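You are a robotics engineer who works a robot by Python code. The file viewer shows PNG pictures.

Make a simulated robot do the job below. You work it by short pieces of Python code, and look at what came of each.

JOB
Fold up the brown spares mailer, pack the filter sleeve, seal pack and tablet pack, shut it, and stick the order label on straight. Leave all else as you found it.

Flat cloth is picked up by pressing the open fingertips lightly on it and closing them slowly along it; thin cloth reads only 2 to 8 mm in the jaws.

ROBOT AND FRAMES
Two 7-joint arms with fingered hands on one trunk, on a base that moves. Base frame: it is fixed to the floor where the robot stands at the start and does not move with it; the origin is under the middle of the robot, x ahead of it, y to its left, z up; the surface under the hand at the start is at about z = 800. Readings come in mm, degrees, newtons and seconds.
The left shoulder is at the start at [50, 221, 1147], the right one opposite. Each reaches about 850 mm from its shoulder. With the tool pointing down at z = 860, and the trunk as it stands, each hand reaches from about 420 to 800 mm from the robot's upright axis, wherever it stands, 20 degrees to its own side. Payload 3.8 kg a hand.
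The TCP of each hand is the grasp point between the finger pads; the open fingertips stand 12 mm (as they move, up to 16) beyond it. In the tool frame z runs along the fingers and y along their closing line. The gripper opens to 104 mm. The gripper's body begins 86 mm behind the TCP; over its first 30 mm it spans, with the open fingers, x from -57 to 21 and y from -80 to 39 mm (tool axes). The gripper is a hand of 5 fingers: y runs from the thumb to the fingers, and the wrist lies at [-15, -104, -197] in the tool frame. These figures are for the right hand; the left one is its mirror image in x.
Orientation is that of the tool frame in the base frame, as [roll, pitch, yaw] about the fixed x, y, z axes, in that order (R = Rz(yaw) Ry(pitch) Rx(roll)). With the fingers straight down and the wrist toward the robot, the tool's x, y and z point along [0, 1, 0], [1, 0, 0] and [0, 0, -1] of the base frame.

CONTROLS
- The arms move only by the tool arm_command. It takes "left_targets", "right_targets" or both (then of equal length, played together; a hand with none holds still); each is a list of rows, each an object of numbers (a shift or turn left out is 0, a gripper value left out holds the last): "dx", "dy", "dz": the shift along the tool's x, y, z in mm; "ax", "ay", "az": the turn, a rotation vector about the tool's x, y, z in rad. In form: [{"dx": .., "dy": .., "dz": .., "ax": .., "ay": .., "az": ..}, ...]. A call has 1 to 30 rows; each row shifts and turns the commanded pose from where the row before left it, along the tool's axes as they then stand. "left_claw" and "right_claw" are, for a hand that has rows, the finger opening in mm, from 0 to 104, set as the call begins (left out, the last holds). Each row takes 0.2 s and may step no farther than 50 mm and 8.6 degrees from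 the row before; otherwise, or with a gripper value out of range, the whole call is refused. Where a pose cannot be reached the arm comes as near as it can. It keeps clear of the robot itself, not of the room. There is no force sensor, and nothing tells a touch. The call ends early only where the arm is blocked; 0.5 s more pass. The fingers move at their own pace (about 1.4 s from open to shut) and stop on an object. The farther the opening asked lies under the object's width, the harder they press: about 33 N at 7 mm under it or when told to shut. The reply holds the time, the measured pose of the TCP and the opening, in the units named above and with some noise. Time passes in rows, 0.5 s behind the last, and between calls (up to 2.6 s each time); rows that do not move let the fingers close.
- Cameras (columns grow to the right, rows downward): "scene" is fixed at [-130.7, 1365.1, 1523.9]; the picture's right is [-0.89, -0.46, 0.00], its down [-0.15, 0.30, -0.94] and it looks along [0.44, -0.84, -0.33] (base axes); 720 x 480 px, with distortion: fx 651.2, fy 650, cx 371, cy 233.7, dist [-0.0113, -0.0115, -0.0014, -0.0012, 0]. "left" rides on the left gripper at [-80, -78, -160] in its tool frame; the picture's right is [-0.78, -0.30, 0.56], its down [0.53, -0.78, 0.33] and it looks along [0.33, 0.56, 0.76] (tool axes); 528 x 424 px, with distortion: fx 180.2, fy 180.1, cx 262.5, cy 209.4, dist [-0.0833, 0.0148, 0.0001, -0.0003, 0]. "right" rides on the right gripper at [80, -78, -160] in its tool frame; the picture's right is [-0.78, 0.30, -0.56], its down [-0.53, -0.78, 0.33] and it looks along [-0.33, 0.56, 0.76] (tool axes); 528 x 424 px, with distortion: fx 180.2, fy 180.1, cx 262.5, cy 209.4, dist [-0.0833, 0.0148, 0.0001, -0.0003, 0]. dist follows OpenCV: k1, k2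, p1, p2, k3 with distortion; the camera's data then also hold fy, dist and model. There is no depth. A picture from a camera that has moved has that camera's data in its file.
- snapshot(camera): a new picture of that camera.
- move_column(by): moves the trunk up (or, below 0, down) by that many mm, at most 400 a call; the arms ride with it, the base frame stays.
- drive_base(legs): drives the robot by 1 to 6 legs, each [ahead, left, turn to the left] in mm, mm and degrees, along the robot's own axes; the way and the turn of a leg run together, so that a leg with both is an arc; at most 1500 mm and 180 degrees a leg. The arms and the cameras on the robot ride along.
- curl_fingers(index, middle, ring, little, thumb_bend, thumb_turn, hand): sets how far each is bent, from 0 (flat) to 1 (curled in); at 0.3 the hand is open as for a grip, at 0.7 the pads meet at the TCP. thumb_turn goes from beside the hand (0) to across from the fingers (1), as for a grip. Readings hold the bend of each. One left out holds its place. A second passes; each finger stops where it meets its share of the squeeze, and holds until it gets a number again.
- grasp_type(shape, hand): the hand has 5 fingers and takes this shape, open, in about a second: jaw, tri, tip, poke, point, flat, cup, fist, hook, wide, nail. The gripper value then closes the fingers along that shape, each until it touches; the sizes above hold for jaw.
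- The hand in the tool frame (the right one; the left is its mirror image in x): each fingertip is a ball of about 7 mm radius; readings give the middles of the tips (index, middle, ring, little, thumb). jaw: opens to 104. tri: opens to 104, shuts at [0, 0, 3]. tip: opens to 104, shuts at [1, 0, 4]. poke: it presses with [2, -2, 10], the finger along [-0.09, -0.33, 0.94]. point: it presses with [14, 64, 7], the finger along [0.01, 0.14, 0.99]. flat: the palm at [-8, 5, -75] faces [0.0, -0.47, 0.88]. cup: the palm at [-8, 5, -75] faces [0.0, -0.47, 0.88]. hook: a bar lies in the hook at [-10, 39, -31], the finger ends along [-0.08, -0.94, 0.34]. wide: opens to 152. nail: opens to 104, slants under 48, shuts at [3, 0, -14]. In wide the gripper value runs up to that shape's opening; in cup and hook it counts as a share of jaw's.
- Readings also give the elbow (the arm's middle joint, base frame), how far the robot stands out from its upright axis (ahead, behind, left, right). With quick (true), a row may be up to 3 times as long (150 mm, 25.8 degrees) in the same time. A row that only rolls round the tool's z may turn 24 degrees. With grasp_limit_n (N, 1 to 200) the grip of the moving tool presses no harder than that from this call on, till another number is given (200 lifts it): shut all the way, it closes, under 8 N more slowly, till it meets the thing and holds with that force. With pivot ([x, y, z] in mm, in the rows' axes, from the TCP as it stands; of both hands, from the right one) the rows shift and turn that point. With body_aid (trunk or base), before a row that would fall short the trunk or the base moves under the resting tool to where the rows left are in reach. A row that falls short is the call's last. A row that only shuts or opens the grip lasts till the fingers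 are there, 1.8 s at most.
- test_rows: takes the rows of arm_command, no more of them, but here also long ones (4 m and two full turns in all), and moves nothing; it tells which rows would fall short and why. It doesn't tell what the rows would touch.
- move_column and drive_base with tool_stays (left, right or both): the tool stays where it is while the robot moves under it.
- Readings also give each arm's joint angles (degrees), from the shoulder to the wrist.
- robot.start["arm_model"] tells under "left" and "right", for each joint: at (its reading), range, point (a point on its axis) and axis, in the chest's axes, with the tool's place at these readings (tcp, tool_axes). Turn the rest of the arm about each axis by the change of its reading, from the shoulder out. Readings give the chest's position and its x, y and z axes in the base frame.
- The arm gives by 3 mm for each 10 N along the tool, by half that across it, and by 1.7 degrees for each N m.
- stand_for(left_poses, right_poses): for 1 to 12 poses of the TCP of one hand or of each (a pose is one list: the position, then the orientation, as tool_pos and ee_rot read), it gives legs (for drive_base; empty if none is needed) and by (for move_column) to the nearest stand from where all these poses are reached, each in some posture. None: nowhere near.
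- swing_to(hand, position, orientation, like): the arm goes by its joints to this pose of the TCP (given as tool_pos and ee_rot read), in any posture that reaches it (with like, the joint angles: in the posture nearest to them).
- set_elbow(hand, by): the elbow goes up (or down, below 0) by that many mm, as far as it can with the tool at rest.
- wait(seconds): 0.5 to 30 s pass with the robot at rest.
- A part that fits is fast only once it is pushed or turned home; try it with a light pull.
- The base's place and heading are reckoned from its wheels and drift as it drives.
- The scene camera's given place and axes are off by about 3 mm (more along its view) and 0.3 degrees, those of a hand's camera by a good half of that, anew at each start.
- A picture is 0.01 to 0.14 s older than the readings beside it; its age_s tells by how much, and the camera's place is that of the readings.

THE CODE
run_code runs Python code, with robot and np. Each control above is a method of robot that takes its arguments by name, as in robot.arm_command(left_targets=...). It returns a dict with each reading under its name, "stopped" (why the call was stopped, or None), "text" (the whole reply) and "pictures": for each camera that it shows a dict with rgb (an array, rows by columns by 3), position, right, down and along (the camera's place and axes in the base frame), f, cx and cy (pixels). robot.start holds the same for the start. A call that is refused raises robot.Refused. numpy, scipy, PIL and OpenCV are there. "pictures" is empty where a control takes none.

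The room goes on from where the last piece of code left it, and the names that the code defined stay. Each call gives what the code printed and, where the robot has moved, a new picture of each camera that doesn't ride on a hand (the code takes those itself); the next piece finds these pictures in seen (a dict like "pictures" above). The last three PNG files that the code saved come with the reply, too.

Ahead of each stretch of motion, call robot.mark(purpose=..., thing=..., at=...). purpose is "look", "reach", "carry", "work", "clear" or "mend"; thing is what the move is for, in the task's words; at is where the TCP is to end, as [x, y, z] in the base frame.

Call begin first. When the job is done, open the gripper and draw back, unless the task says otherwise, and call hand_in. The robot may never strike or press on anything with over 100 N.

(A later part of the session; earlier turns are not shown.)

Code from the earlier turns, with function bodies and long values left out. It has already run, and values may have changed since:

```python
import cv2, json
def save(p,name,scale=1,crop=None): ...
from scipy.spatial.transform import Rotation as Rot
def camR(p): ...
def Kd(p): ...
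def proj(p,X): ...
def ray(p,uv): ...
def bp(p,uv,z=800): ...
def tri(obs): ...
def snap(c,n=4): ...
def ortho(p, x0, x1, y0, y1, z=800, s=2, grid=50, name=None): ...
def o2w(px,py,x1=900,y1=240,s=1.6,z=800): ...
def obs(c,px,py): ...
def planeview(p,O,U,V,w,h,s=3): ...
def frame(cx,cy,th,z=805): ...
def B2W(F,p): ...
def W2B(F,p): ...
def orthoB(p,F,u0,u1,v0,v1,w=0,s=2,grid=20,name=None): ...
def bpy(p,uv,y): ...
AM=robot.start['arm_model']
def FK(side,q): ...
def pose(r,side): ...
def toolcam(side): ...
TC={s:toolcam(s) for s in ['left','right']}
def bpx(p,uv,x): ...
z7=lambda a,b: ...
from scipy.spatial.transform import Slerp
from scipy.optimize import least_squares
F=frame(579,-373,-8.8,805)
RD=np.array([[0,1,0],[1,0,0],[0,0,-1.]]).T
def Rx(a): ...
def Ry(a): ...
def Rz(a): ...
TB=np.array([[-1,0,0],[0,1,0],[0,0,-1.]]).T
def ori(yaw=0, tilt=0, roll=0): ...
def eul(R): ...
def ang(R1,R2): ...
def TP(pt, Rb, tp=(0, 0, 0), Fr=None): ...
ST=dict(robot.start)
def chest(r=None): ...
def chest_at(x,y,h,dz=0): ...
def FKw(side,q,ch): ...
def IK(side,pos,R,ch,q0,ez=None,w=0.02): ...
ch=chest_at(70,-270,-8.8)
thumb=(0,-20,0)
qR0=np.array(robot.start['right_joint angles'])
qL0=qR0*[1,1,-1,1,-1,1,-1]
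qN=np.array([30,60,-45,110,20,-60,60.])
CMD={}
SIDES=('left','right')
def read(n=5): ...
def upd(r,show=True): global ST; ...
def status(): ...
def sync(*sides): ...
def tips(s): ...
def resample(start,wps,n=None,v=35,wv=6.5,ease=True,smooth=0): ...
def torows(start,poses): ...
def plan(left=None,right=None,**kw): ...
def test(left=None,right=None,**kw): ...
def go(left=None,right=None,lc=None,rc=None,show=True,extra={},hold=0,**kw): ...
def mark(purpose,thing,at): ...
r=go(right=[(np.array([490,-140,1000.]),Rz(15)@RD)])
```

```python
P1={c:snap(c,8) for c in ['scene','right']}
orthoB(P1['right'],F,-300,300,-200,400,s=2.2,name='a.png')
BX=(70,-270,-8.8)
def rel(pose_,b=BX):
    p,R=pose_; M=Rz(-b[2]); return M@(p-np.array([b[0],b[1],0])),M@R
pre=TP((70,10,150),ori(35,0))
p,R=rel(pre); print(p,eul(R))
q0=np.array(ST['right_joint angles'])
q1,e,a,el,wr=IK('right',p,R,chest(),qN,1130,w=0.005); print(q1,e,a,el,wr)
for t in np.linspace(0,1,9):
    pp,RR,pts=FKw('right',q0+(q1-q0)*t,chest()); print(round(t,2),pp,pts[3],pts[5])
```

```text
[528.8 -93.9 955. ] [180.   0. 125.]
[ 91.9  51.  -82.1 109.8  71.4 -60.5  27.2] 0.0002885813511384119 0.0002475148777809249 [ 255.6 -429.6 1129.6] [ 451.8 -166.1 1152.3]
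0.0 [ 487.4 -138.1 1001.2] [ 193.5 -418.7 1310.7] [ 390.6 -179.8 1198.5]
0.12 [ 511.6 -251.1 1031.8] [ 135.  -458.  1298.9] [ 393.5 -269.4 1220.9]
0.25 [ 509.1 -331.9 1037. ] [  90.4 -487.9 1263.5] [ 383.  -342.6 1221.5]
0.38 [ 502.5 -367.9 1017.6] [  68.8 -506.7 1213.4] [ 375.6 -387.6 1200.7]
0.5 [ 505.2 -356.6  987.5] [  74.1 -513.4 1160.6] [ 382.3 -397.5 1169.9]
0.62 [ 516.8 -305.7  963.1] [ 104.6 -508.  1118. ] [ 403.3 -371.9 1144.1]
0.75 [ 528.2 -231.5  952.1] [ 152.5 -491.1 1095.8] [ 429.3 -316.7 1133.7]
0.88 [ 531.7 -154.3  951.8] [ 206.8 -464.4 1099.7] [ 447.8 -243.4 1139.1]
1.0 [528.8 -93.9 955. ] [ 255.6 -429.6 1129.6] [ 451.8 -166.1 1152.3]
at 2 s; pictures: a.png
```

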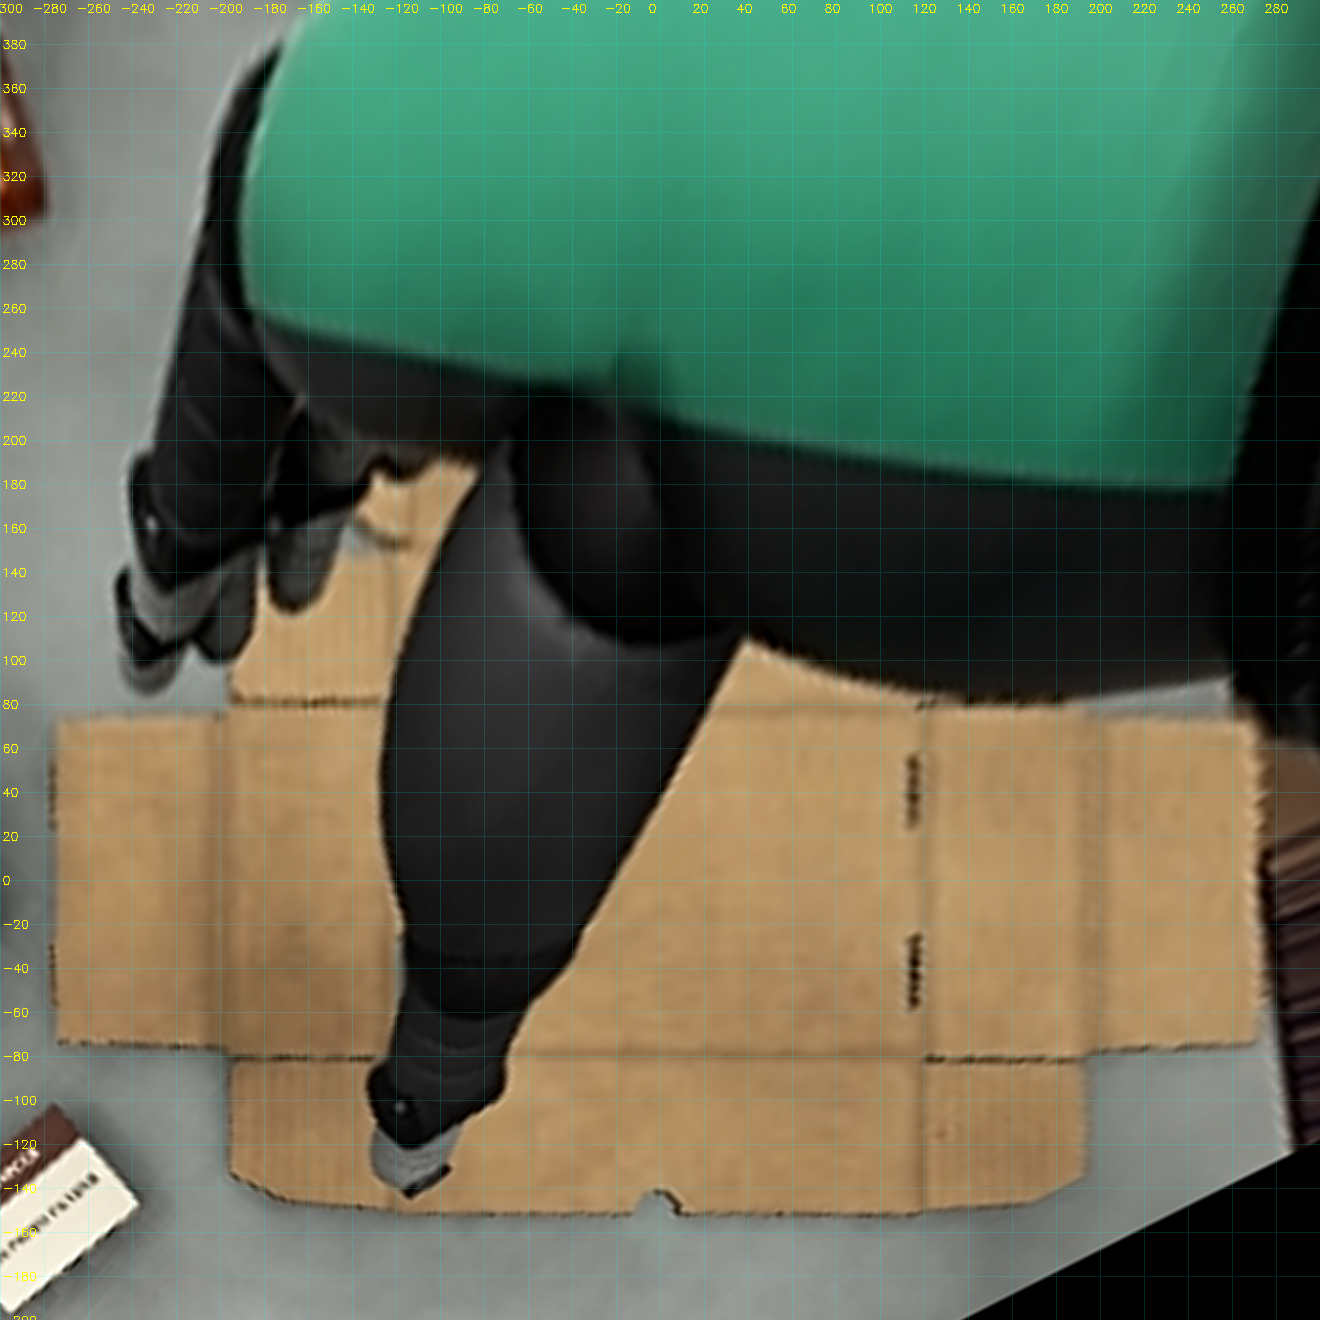

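```python
pre=TP((90,0,170),ori(30,0))
p,R=rel(pre)
q1,e,a,el,wr=IK('right',p,R,chest(),qN,1150,w=0.005); print(p,q1,el)
mark('reach','brown spares mailer',p)
try:
    r=robot.swing_to(hand='right',position=p.tolist(),orientation=eul(R).tolist(),like=q1.tolist())
    CMD['right']=(p,R); upd(r)
except robot.Refused as e: print('refused',e)
```

```text
[ 518.8 -113.9  975. ] [ 97.9  55.1 -85.7 113.9  72.4 -61.8  33.1] [ 241.1 -443.7 1149.5]
left box [-497.2  -93.   197.6] err [ 0.1 -0.3  0. ] aerr [0. 0. 0.] w 103.7 elbow [269.1, 260.4, 955.8] q [  51.   10.  -19.  107.   12. -109.   22.]
right box [-246.7  -98.1  169.5] err [ 0.1  1.1 -0.5] aerr [-0.1  0.1 -0. ] w 103.8 elbow [240.2, -443.3, 1139.4] q [ 94.  55. -81. 114.  71. -64.  32.]
at 6 s; pictures: scene
```

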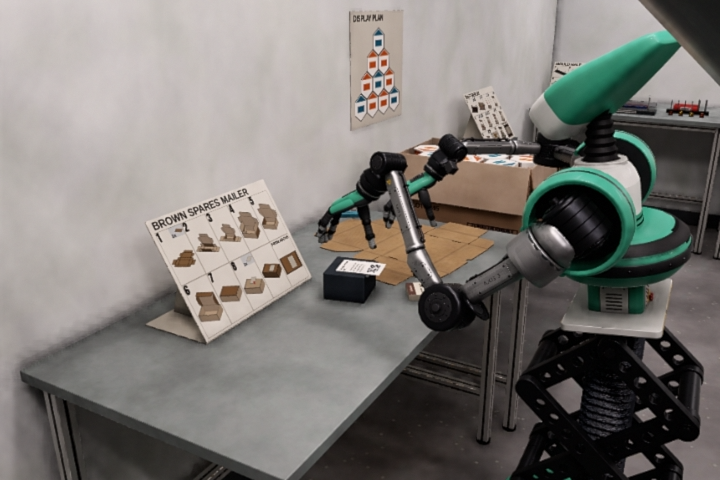

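```python
P2={c:snap(c,6) for c in ['right']}
mark('reach','brown spares mailer',pre[0])
r=robot.drive_base(legs=[[90,-264,-8.8]]); upd(r,False); sync(); status(); print(ST['robot x, y, heading'],ST['chest position'])
P3={c:snap(c,8) for c in ['scene','left','right']}
save(P3['left'],'l.png',2); save(P3['right'],'r.png',2)
orthoB(P3['left'],F,-300,300,-200,400,s=2.2,name='a.png')
```

```text
left box [-157.9   42.8  195.4] err [0. 0. 0.] aerr [0. 0. 0.] w 103.7 elbow [375.4, -48.1, 955.8] q [  51.   10.  -19.  107.   12. -109.   22.]
right box [ 87.   -2.8 168.8] err [0. 0. 0.] aerr [0. 0. 0.] w 103.8 elbow [240.6, -745.5, 1138.6] q [ 94.  55. -81. 114.  71. -64.  32.]
[64.5, -266.3, -9.1] [79.7, -271.4, 1151.9]
at 8 s; pictures: scene, l.png, r.png, a.png
```

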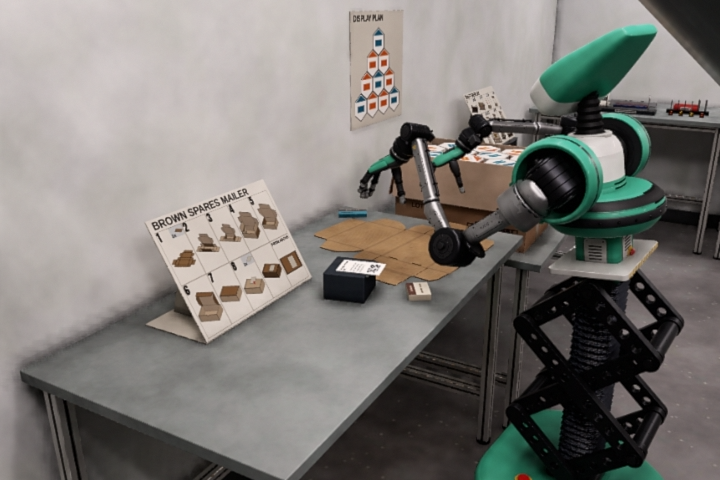

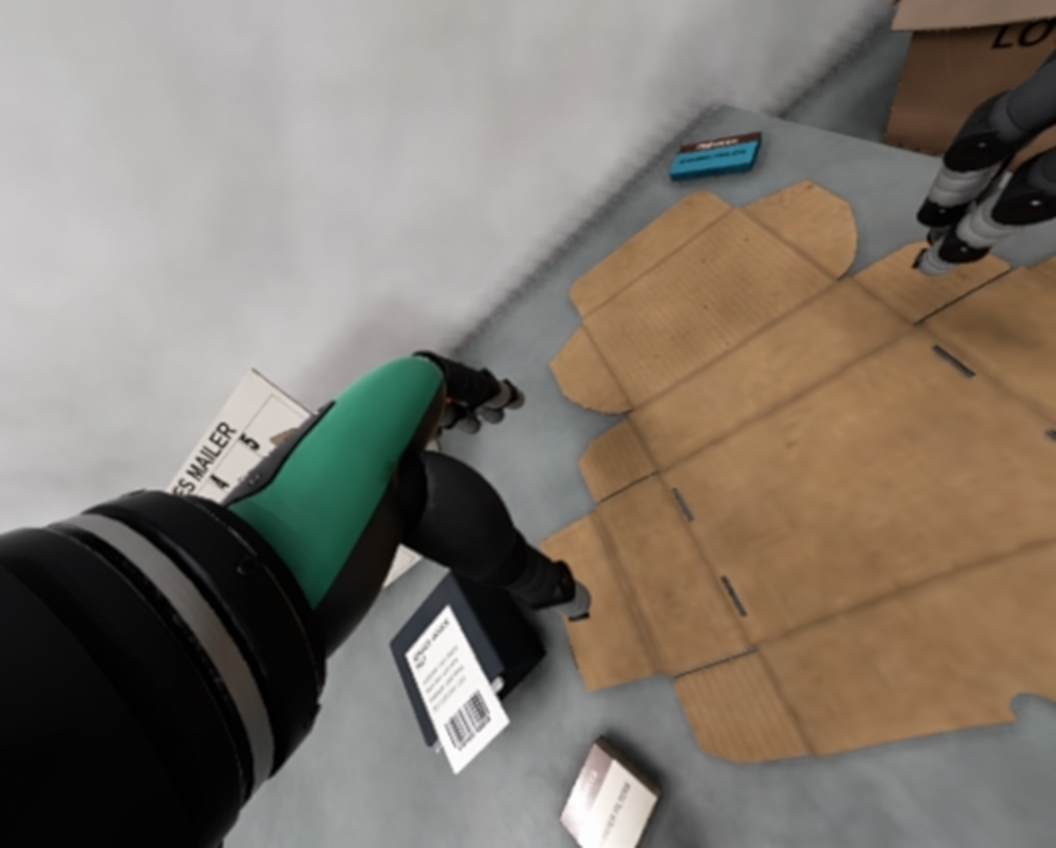

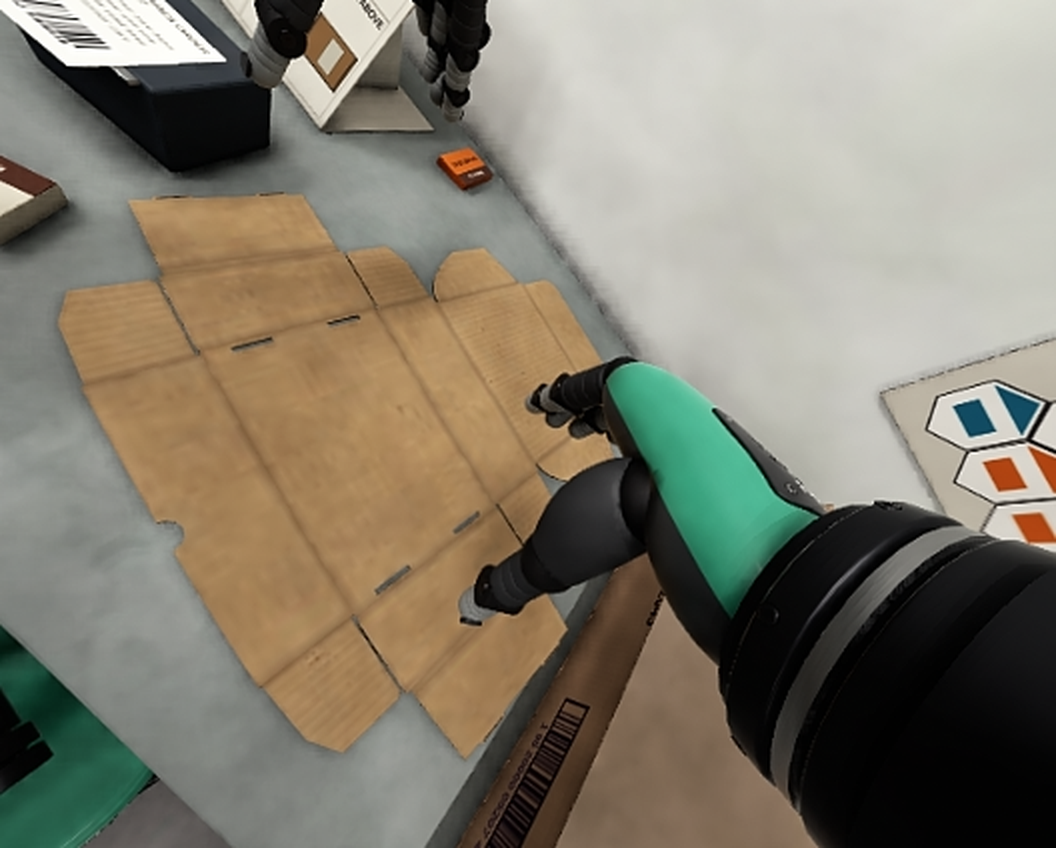

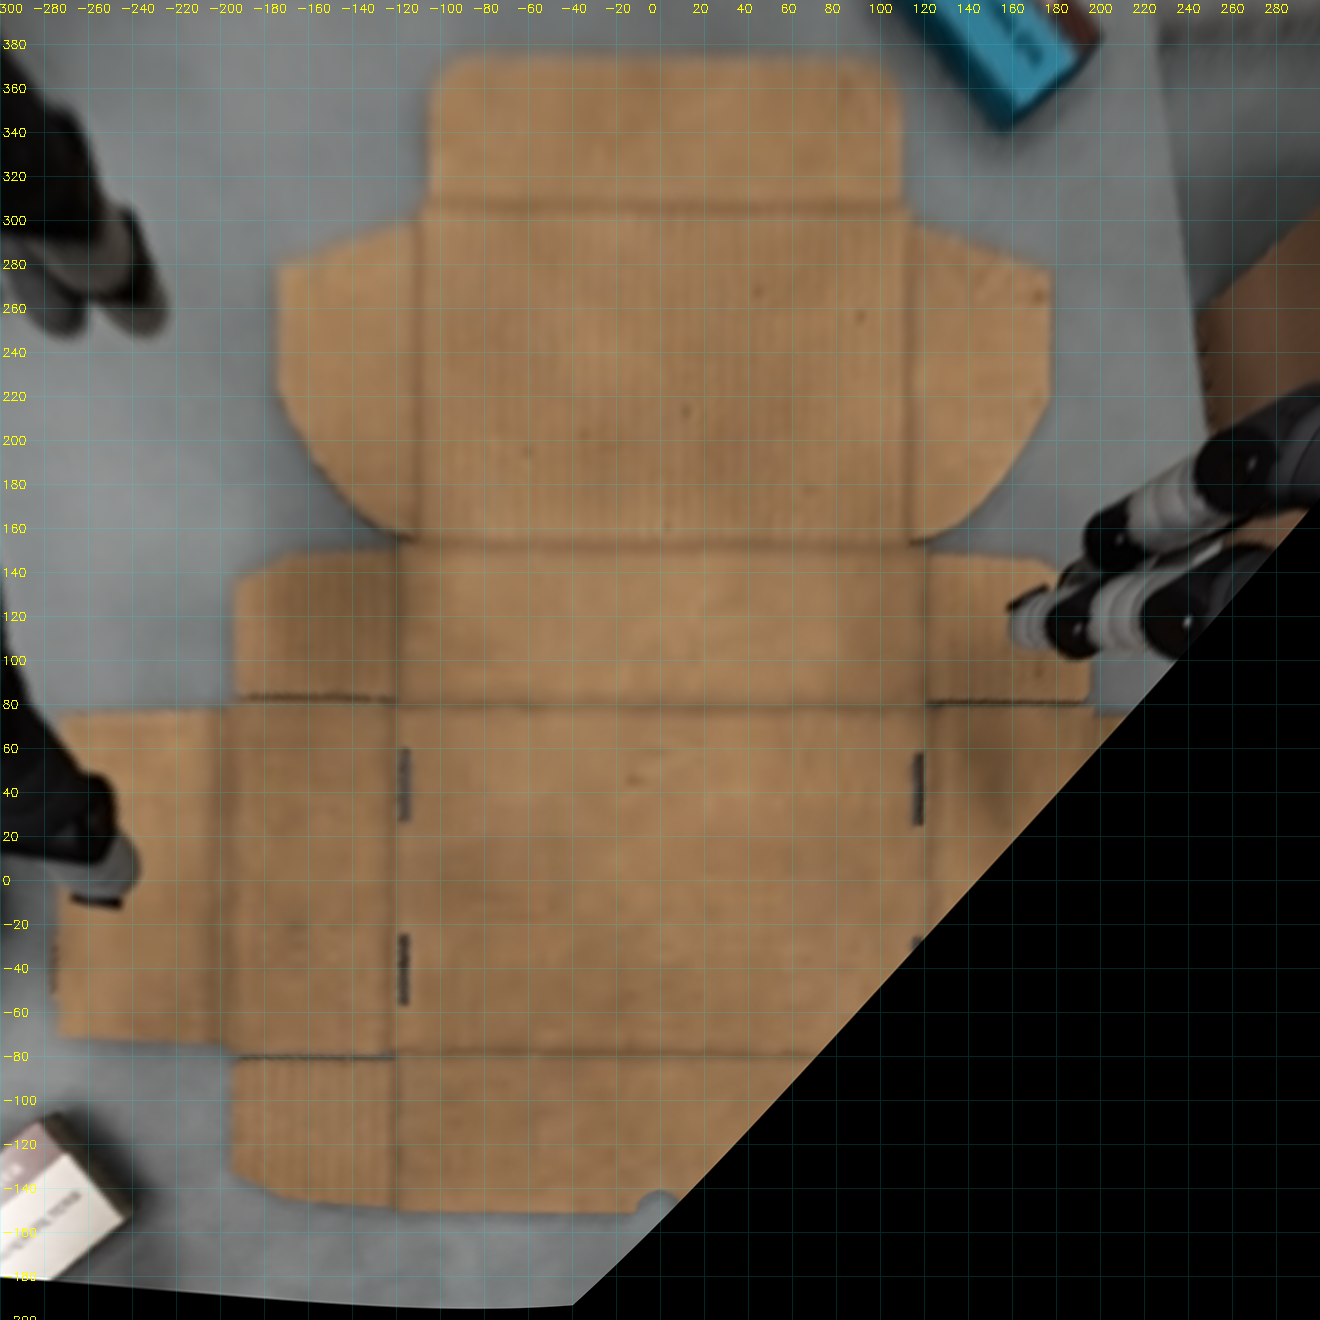

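```python
a=orthoB(P3['right'],F,-300,300,-200,400,s=2.2,name='a.png')
l=orthoB(P3['left'],F,-300,100,-180,180,s=3.5,grid=0); r_=orthoB(P3['right'],F,-300,100,-180,180,s=3.5,grid=0)
def hp(im):
    g=im.astype(float); c=(g[...,0]-g[...,2])/(g.sum(-1)+30)*600+g.mean(-1)*0.8
    return np.clip(128+2.5*(c-cv2.GaussianBlur(c,(0,0),15)),0,255).astype(np.uint8)
save(np.stack([hp(l),hp(r_),hp(r_)],-1),'b.png')
```

```text
at 8 s; pictures: a.png, b.png
```

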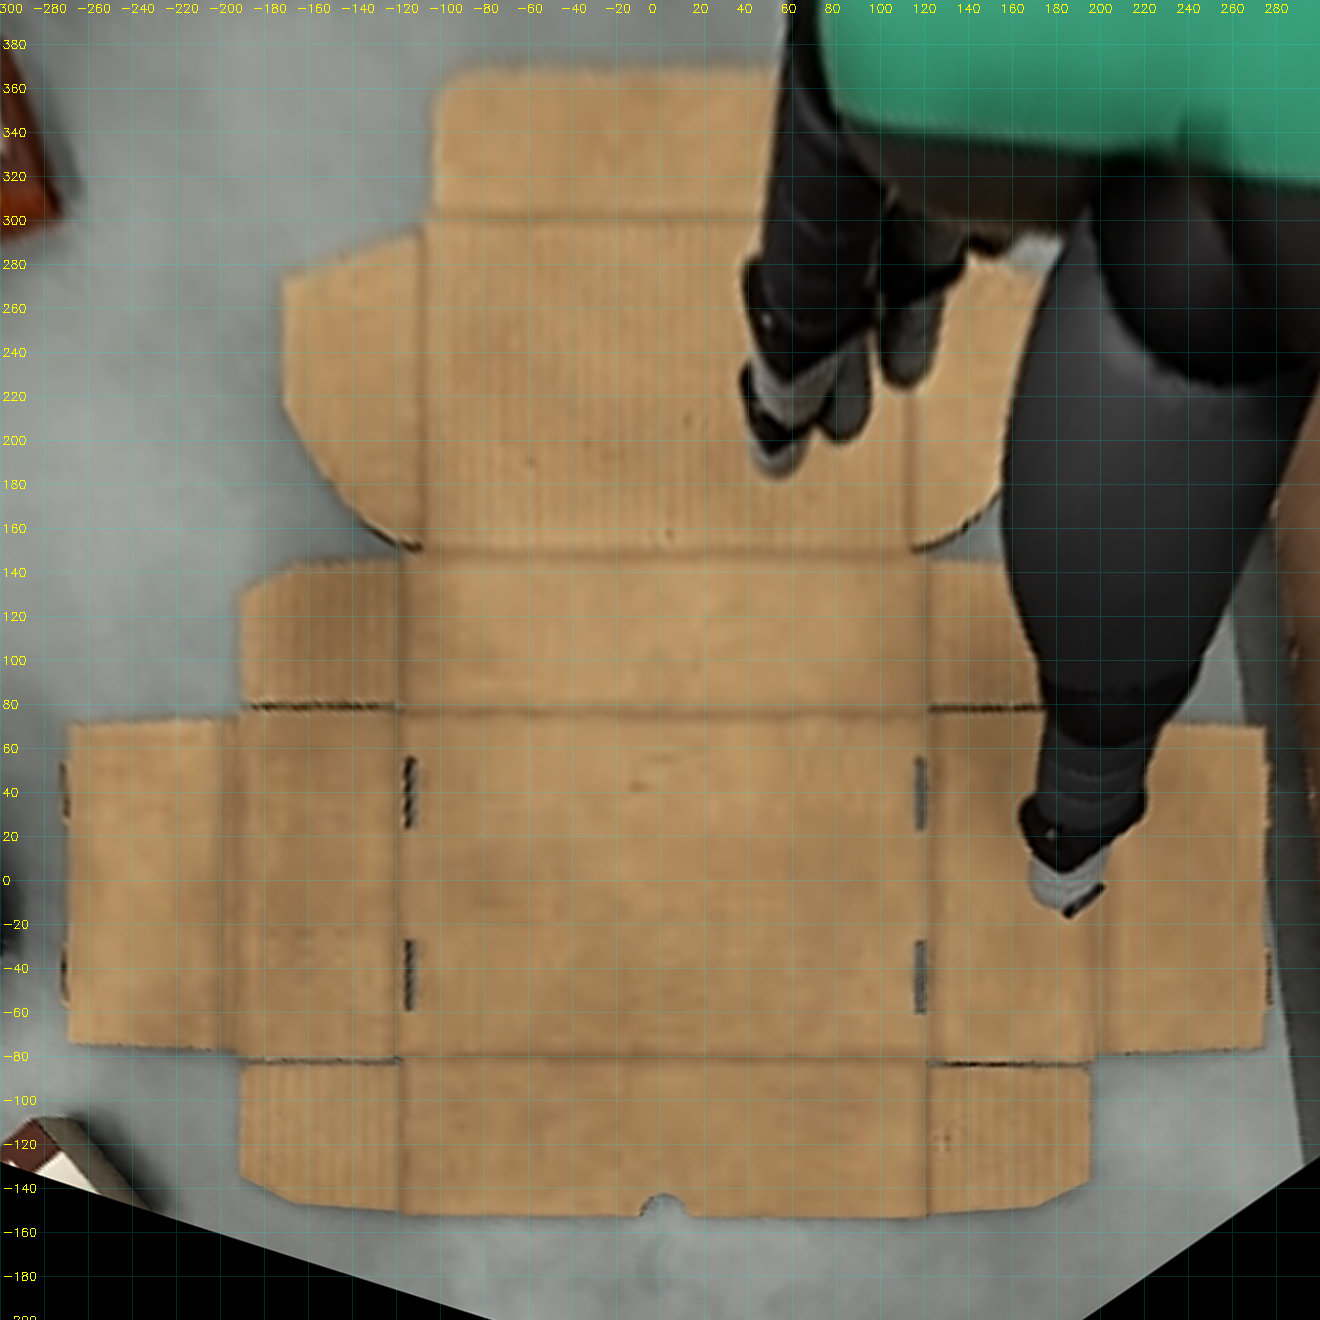

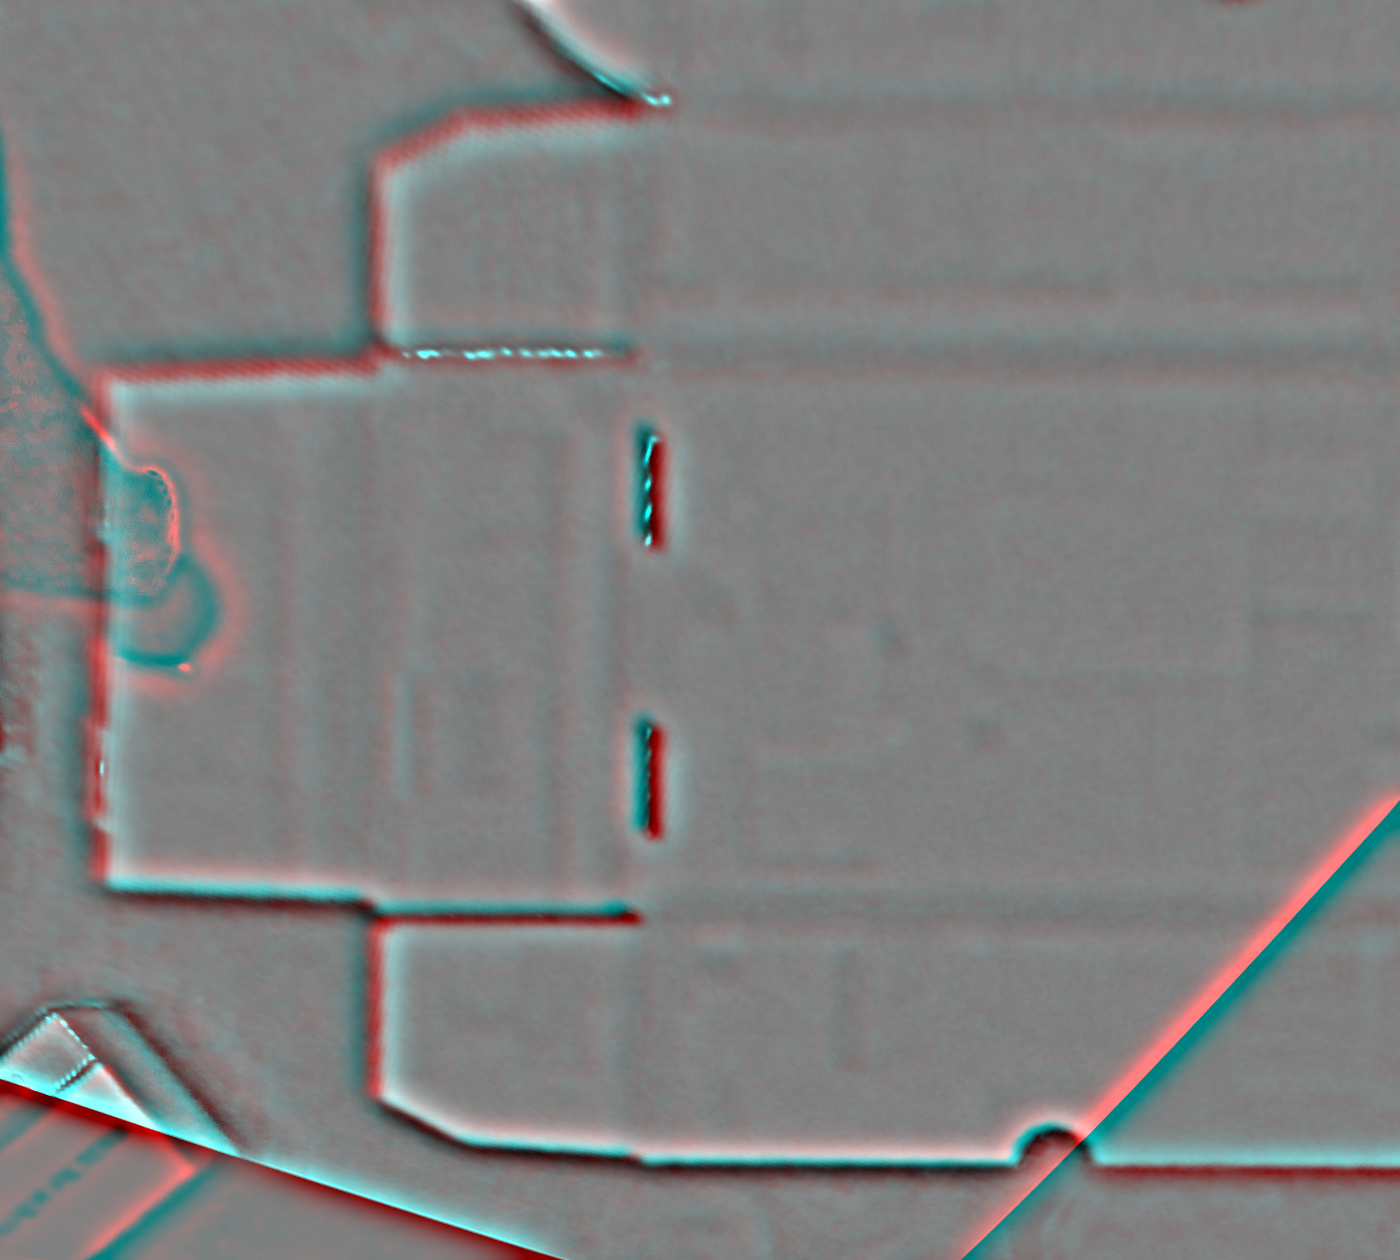

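```python
F=frame(579,-373.5,-8.9,802)
POKE=np.array([2,-2,10.])
oH=ori(35,0)
tgt=TP((60,15,0),oH,POKE)
mark('reach','brown spares mailer',tgt[0])
upd(robot.grasp_type(shape='poke',hand='right'),False); print(ST['right_fingertips'],ST['right_bend'])
go(right=[TP((62,14,40),oH,POKE),TP((60,15,8),oH,POKE)+(15,)])
print(tips('right'))
P4={c:snap(c,4) for c in ['left','right']}
save(P4['left'],'l.png',2); save(P4['right'],'r.png',2)
```

```text
[[1.3, 6.3, 5.2], [-9.3, -3.5, -40.5], [-25.0, -6.7, -50.3], [-39.2, -8.3, -56.2], [10.0, 0.9, -38.7]] [0.67, 0.9, 0.93, 0.92, 1.0, 0.95]
left box [-159.8   41.9  197.9] err [-1.3 -0.6 -0.5] aerr [-0.1 -0.1  0.2] w 103.7 elbow [372.5, -48.2, 955.2] q [  51.   10.  -19.  107.   12. -109.   22.]
right box [60.8 17.3 18.5] err [ 0.3 -0.5  0.5] aerr [0.  0.  0.2] w 0.1 elbow [263.4, -719.2, 1078.0] q [ 80.  47. -89. 103.  57. -47.  30.]
[[57.9 16.2 15.3]
 [70.2 18.8 65.1]
 [84.5 26.  73.7]
 [96.1 31.  81. ]
 [57.6 11.9 59.5]]
at 12 s; pictures: scene, l.png, r.png
```

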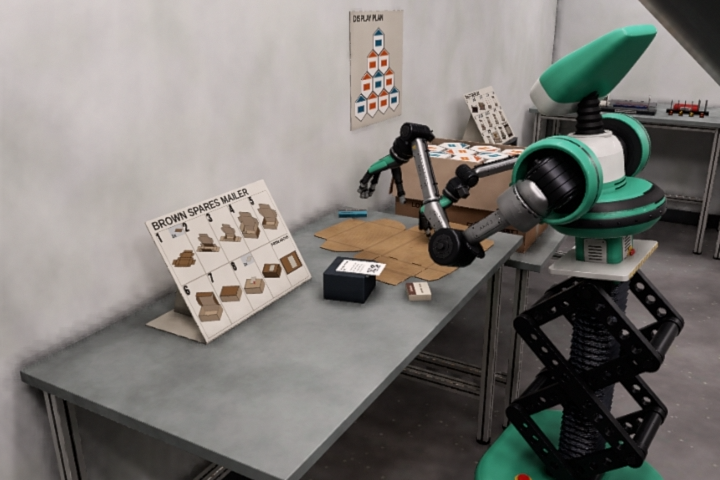

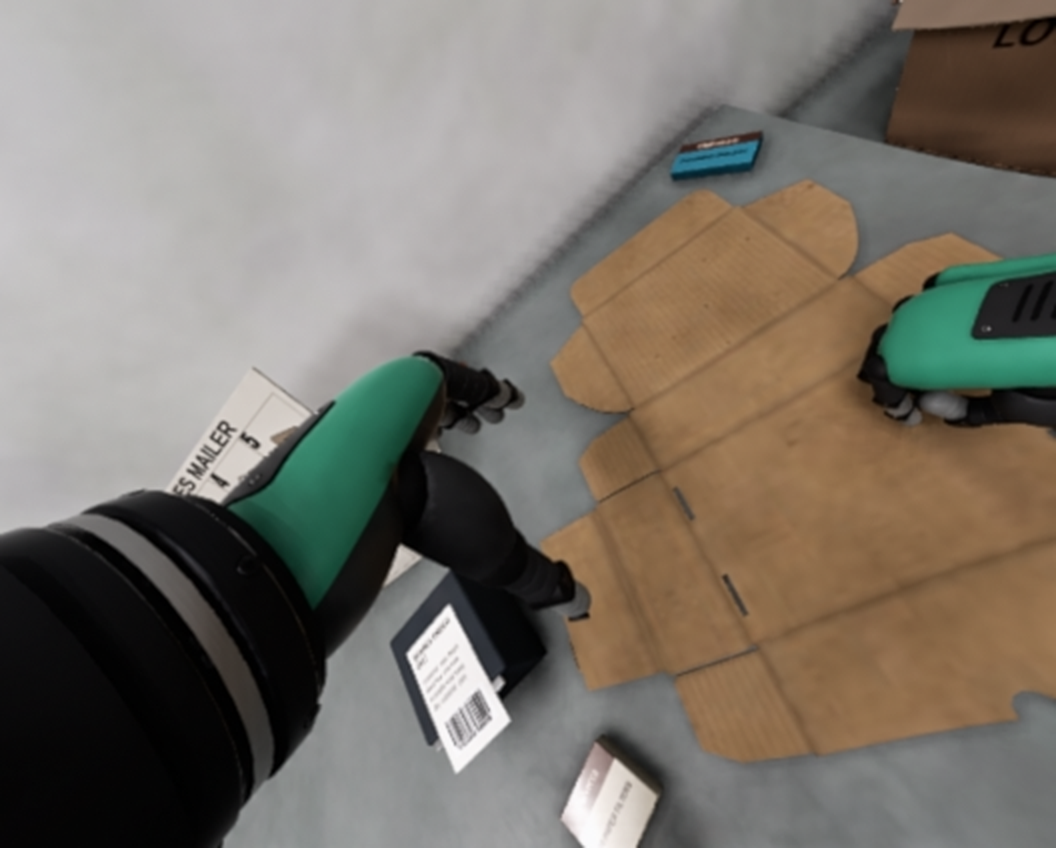

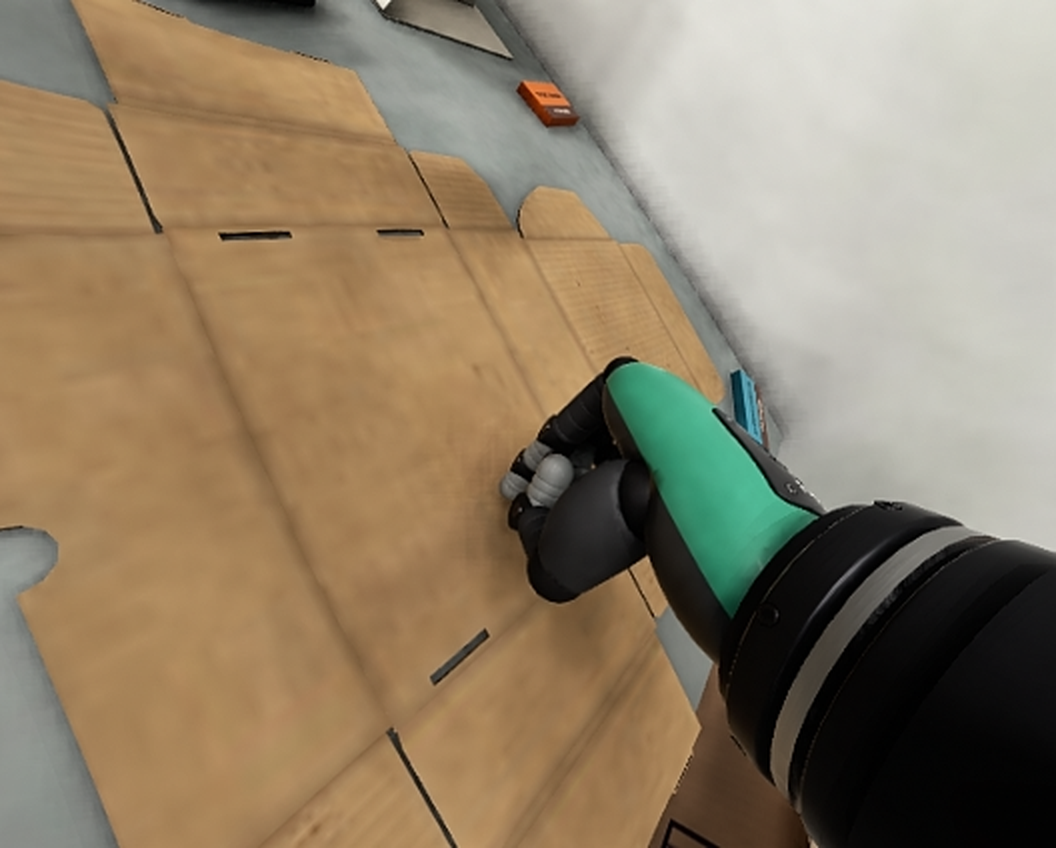

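```python
mark('work','brown spares mailer',TP((60,15,-4),oH,POKE)[0])
for w in (0,-3):
    go(right=[TP((60,15,w),oH,POKE)],v=6)
    print(w,tips('right')[0],ST['right_fingertips'][0],ST['right_bend'])
```

```text
left box [-159.8   41.9  198. ] err [-1.3 -0.6 -0.4] aerr [ 0.  -0.1  0.2] w 103.7 elbow [372.5, -48.2, 955.2] q [  51.   10.  -19.  107.   12. -109.   22.]
right box [61.5 17.9 12.2] err [1.  0.1 2.2] aerr [-0.1  0.1  0.2] w 0.1 elbow [263.1, -713.6, 1073.0] q [ 79.  47. -89. 102.  57. -47.  30.]
0 [58.6 16.8  9. ] [3.0, 0.7, 3.2] [0.71, 0.93, 0.95, 0.96, 1.0, 1.0]
left box [-159.7   41.4  198.2] err [-1.2 -1.1 -0.2] aerr [ 0.  -0.1  0.2] w 103.7 elbow [372.5, -48.2, 955.2] q [  51.   10.  -19.  107.   12. -109.   22.]
right box [61.2 18.1 11.9] err [0.7 0.3 4.9] aerr [0.4 0.1 0.1] w 0.1 elbow [261.2, -713.6, 1075.6] q [ 79.  47. -89. 102.  56. -46.  30.]
-3 [60.7 15.6  8.5] [1.9, -1.7, 3.4] [0.71, 0.93, 0.95, 0.96, 1.0, 1.0]
at 13 s; pictures: scene
```

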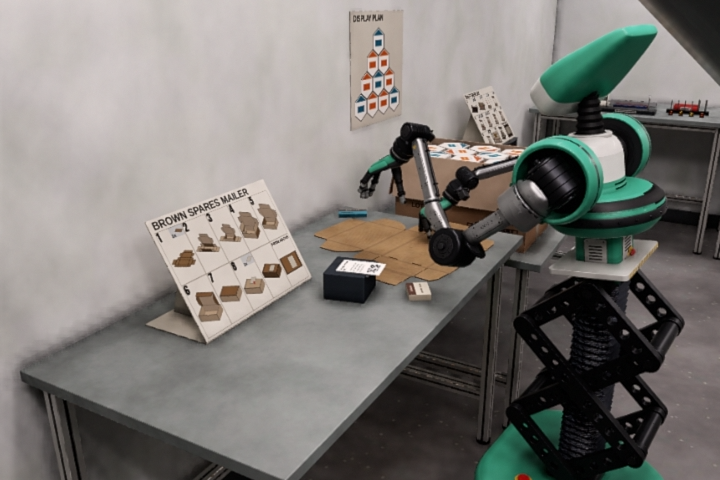

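```python
def swingplan(side,pose_,ez,q_like=None,n=7):
    q0=np.array(ST[side+'_joint angles'])
    q1,e,a,el,wr=IK(side,*pose_,chest(),qN if q_like is None else q_like,ez,w=0.005); print('q1',q1,round(e,1),round(a,1),el,wr)
    for t in np.linspace(0,1,n):
        pp,RR,pts=FKw(side,q0+(q1-q0)*t,chest()); print(round(t,2),'tcp',W2B(F,pp),'el',pts[3],'wr',W2B(F,pts[5]))
    return q1
def swing(side,pose_,q1):
    r=robot.swing_to(hand=side,position=pose_[0].tolist(),orientation=eul(pose_[1]).tolist(),like=list(map(float,q1)))
    CMD[side]=(pose_[0],pose_[1]); upd(r); return r
preL=TP((-85,-150,90),ori(-20,10))
q1=swingplan('left',preL,1090)
p,R=CMD['right']; print('R cam',W2B(F,p+R@[80,-78,-160]),'R wrist',W2B(F,p+R@[-15,-104,-197]))
p,R=preL; print('L cam',W2B(F,p+R@[-80,-78,-160]))
```

```text
q1 [ 81.5  54.  -93.  144.   27.2 -75.2  76.9] 10.1 1.9 [ 368.9  131.6 1088.7] [ 343.7 -196.2 1069.5]
0.0 tcp [-160.7   40.7  199.2] el [373.3 -47.9 954.9] wr [-175.2  -63.9  396.5]
0.17 tcp [-125.7   39.7  232.7] el [387.5 -18.8 976.7] wr [-135.4 -101.2  406.3]
0.33 tcp [-91.   23.6 239.1] el [396.2  11.1 999.8] wr [-107.2 -137.7  393.2]
0.5 tcp [-65.8  -3.6 219.4] el [ 398.9   41.5 1023.5] wr [ -94.4 -171.   365. ]
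0.67 tcp [-56.2 -40.1 180.5] el [ 395.4   72.1 1046.8] wr [ -97.6 -201.2  330.1]
0.83 tcp [-62.8 -85.8 132.7] el [ 385.4  102.4 1068.9] wr [-114.  -230.1  295.8]
1.0 tcp [ -80.6 -141.4   86.9] el [ 368.9  131.6 1088.7] wr [-138.8 -259.9  267.5]
R cam [ 39.7 -92.  167. ] R wrist [132.4 -58.8 204. ]
L cam [ -45.6 -275.7  234. ]
at 13 s; pictures: none, as the robot has not moved
```

```python
preL=TP((-38,-125,55),ori(-5,8))
q1=swingplan('left',preL,1050)
```

```text
q1 [ 76.4  35.4 -94.  132.8  20.8 -92.   92. ] 0.0 0.0 [ 406.3   51.3 1049.7] [ 337.9 -270.6 1037.8]
0.0 tcp [-160.7   40.7  199.2] el [373.3 -47.9 954.9] wr [-175.2  -63.9  396.5]
0.17 tcp [-112.8   32.9  216.8] el [385.2 -34.1 970.9] wr [-123.   -95.7  399.6]
0.33 tcp [-69.6  14.3 213.5] el [394.6 -19.3 986.9] wr [ -81.9 -130.   384. ]
0.5 tcp [-37.3 -12.3 190.8] el [ 401.5   -3.4 1002.9] wr [ -55.1 -163.8  354.4]
0.67 tcp [-20.1 -44.9 152.8] el [ 405.8   13.7 1018.7] wr [ -43.9 -195.8  316.2]
0.83 tcp [-20.5 -82.5 105.3] el [ 407.5   32.  1034.3] wr [ -47.6 -225.7  275. ]
1.0 tcp [ -38. -125.   55.] el [ 406.3   51.3 1049.7] wr [ -64.3 -254.1  235.8]
at 13 s; pictures: none, as the robot has not moved
```

```python
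mark('reach','front wall of the mailer',preL[0])
swing('left',preL,q1)
upd(robot.grasp_type(shape='nail',hand='left'),False); print(ST['left_fingertips'],ST['left_bend'])
go(left=[TP((-38,-135,35),ori(-5,10))],lc=40,v=6)
print(ST['left_fingertips'],ST['left_bend']); print(tips('left'))
P5={c:snap(c,6) for c in ['left','right','scene']}
save(P5['left'],'l.png',6,(190,160,350,320)); save(P5['right'],'r.png',2); save(P5['scene'],'s.png',6,(360,170,520,310))
```

```text
left box [ -39.2 -126.    54.1] err [-1.2 -1.  -0.9] aerr [ 0.1  0.3 -0. ] w 103.7 elbow [398.8, 51.4, 1033.1] q [ 72.  36. -90. 133.  19. -93.  89.]
right box [61.5 17.7 12.2] err [ 1.  -0.1  5.2] aerr [0.2 0.2 0.1] w 0.1 elbow [261.6, -716.7, 1076.8] q [ 79.  47. -89. 102.  56. -46.  30.]
[[-0.3, 58.3, 1.7], [7.9, -3.2, -46.0], [25.1, -7.0, -52.1], [37.6, -9.1, -55.6], [0.1, -59.2, 1.9]] [0.31, 0.92, 0.94, 0.92, 0.3, 0.97]
left box [ -37.4 -136.6   33.4] err [ 0.6 -1.6 -1.6] aerr [ 0.   0.3 -0.2] w 45.1 elbow [395.6, 53.5, 1022.8] q [ 70.  35. -95. 133.  12. -93.  92.]
right box [60.8 18.3 13.8] err [0.3 0.5 6.8] aerr [0.4 0.3 0.1] w 0.1 elbow [263.2, -713.1, 1073.7] q [ 79.  47. -89. 102.  56. -46.  30.]
[[-2.0, 25.2, -13.6], [8.7, -3.1, -47.1], [25.4, -7.1, -56.3], [35.3, -8.9, -61.9], [-0.8, -31.4, -10.5]] [0.67, 0.93, 0.95, 0.96, 0.38, 1.0]
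[[ -33.3 -114.5   51.2]
 [ -46.9 -147.1   79.3]
 [ -63.9 -151.1   87.7]
 [ -74.  -152.9   93. ]
 [ -39.6 -169.3   38.3]]
at 19 s; pictures: scene, l.png, r.png, s.png
```

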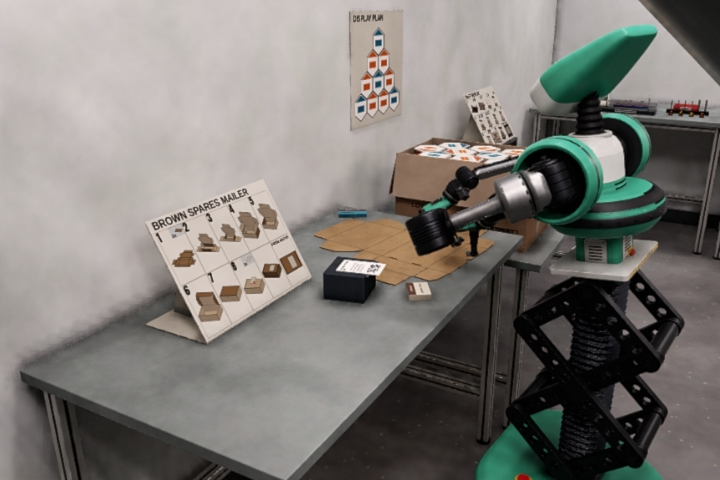

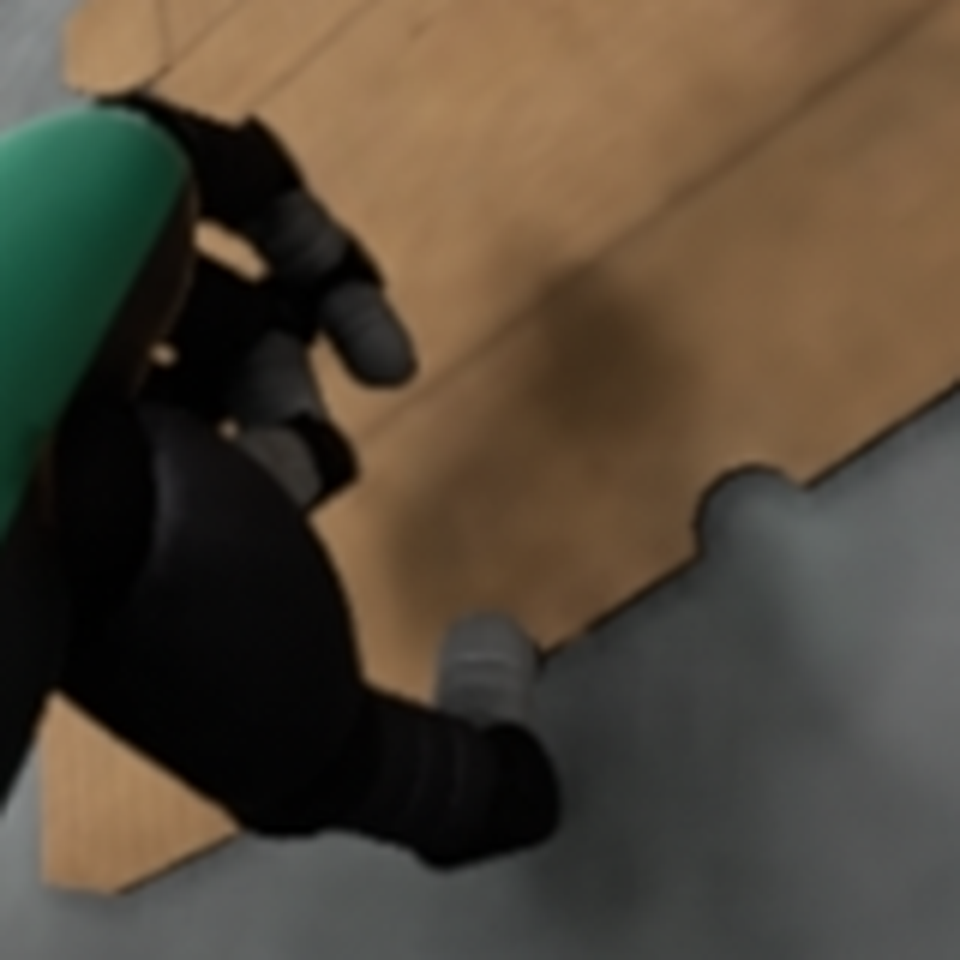

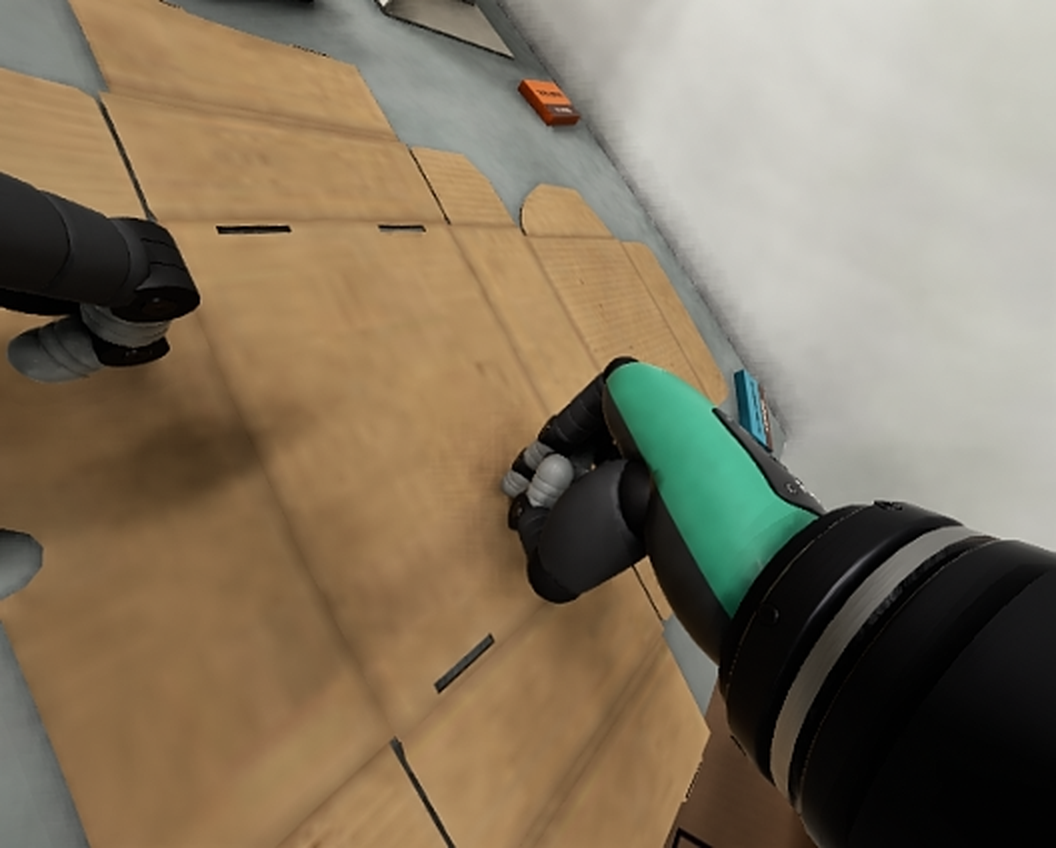

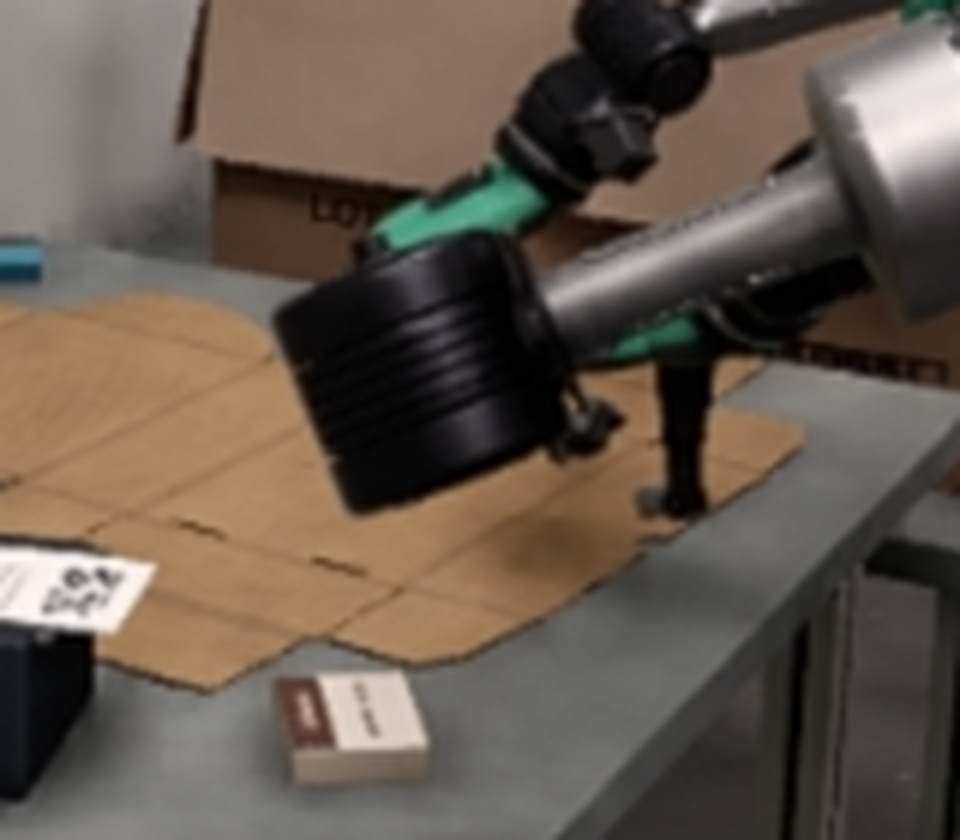

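```python
z6=lambda a,b:(190+a/6-0.5,160+b/6-0.5)
for n,uv,x in [('ttip',(487,660),-1),('tend',(487,612),-1),('tIP',(497,790),-1),('tMCP',(290,750),-1),('itip',(378,350),-2),('iDIP',(335,280),-4),('iPIP',(250,170),-6)]:
    print(n,bpx(TC['left'],[z6(*uv)],x).round(1))
print((proj(TC['left'],np.array(ST['left_fingertips']))-[190,160]+0.5)*6)
print(ST['right_fingertips'],tips('right')[0],ST['chest position'],ST['chest axes'])
def sideview(p,side,x=0,y0=-80,y1=60,z0=-100,z1=30,s=7,name=None):
    pos,R=pose(ST,side)
    im=planeview(p,pos+R@np.array([x,y1,z0]),-R[:,1],R[:,2],y1-y0,z1-z0,s).copy()
    im=np.clip(255*(im/255.)**0.6,0,255).astype(np.uint8); ov=im.copy()
    for y in range(y0,y1+1,10):
        c=int((y1-y)*s); cv2.line(ov,(c,0),(c,2000),(0,200,200),1);cv2.putText(im,str(y),(c,12),0,0.4,(255,255,0),1)
    for z in range(z0,z1,10):
        c=int((z-z0)*s); cv2.line(ov,(0,c),(2000,c),(0,200,200),1);cv2.putText(im,str(z),(0,c),0,0.4,(255,255,0),1)
    im=cv2.addWeighted(im,.8,ov,.2,0)
    for t in np.array(ST[side+'_fingertips'])[[0,4]]: cv2.circle(im,(int((y1-t[1])*s),int((t[2]-z0)*s)),7*s,(255,0,0),1)
    if name: save(im,name)
    return im
sideview(P5['left'],'left',-1,name='a.png');sideview(snap('scene',16),'left',-1,name='b.png');sideview(P5['right'],'left',-1,name='c.png')
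```

```text
ttip [[ -1.  -32.1 -11.8]]
tend [[ -1.  -23.5  -6.5]]
tIP [[ -1.  -51.8 -21.3]]
tMCP [[ -1.  -46.6 -62.6]]
itip [[ -2.   25.5 -15.2]]
iDIP [[ -4.   35.7 -25.8]]
iPIP [[ -6.   49.8 -45.7]]
[[383.7 354.1]
 [244.4 480.9]
 [123.6 546.9]
 [ 49.1 582.9]
 [488.8 656.9]]
[[2.6, 2.7, 4.1], [-8.6, -4.2, -46.6], [-24.4, -6.6, -55.2], [-36.8, -9.2, -62.5], [5.7, -2.6, -41.0]] [57.1 19.1  9.7] [79.4, -269.1, 1151.8] [[0.9784, -0.1506, -0.1415], [0.1521, 0.9884, -0.0002], [0.1399, -0.0213, 0.9899]]
at 19 s; pictures: a.png, b.png, c.png
```

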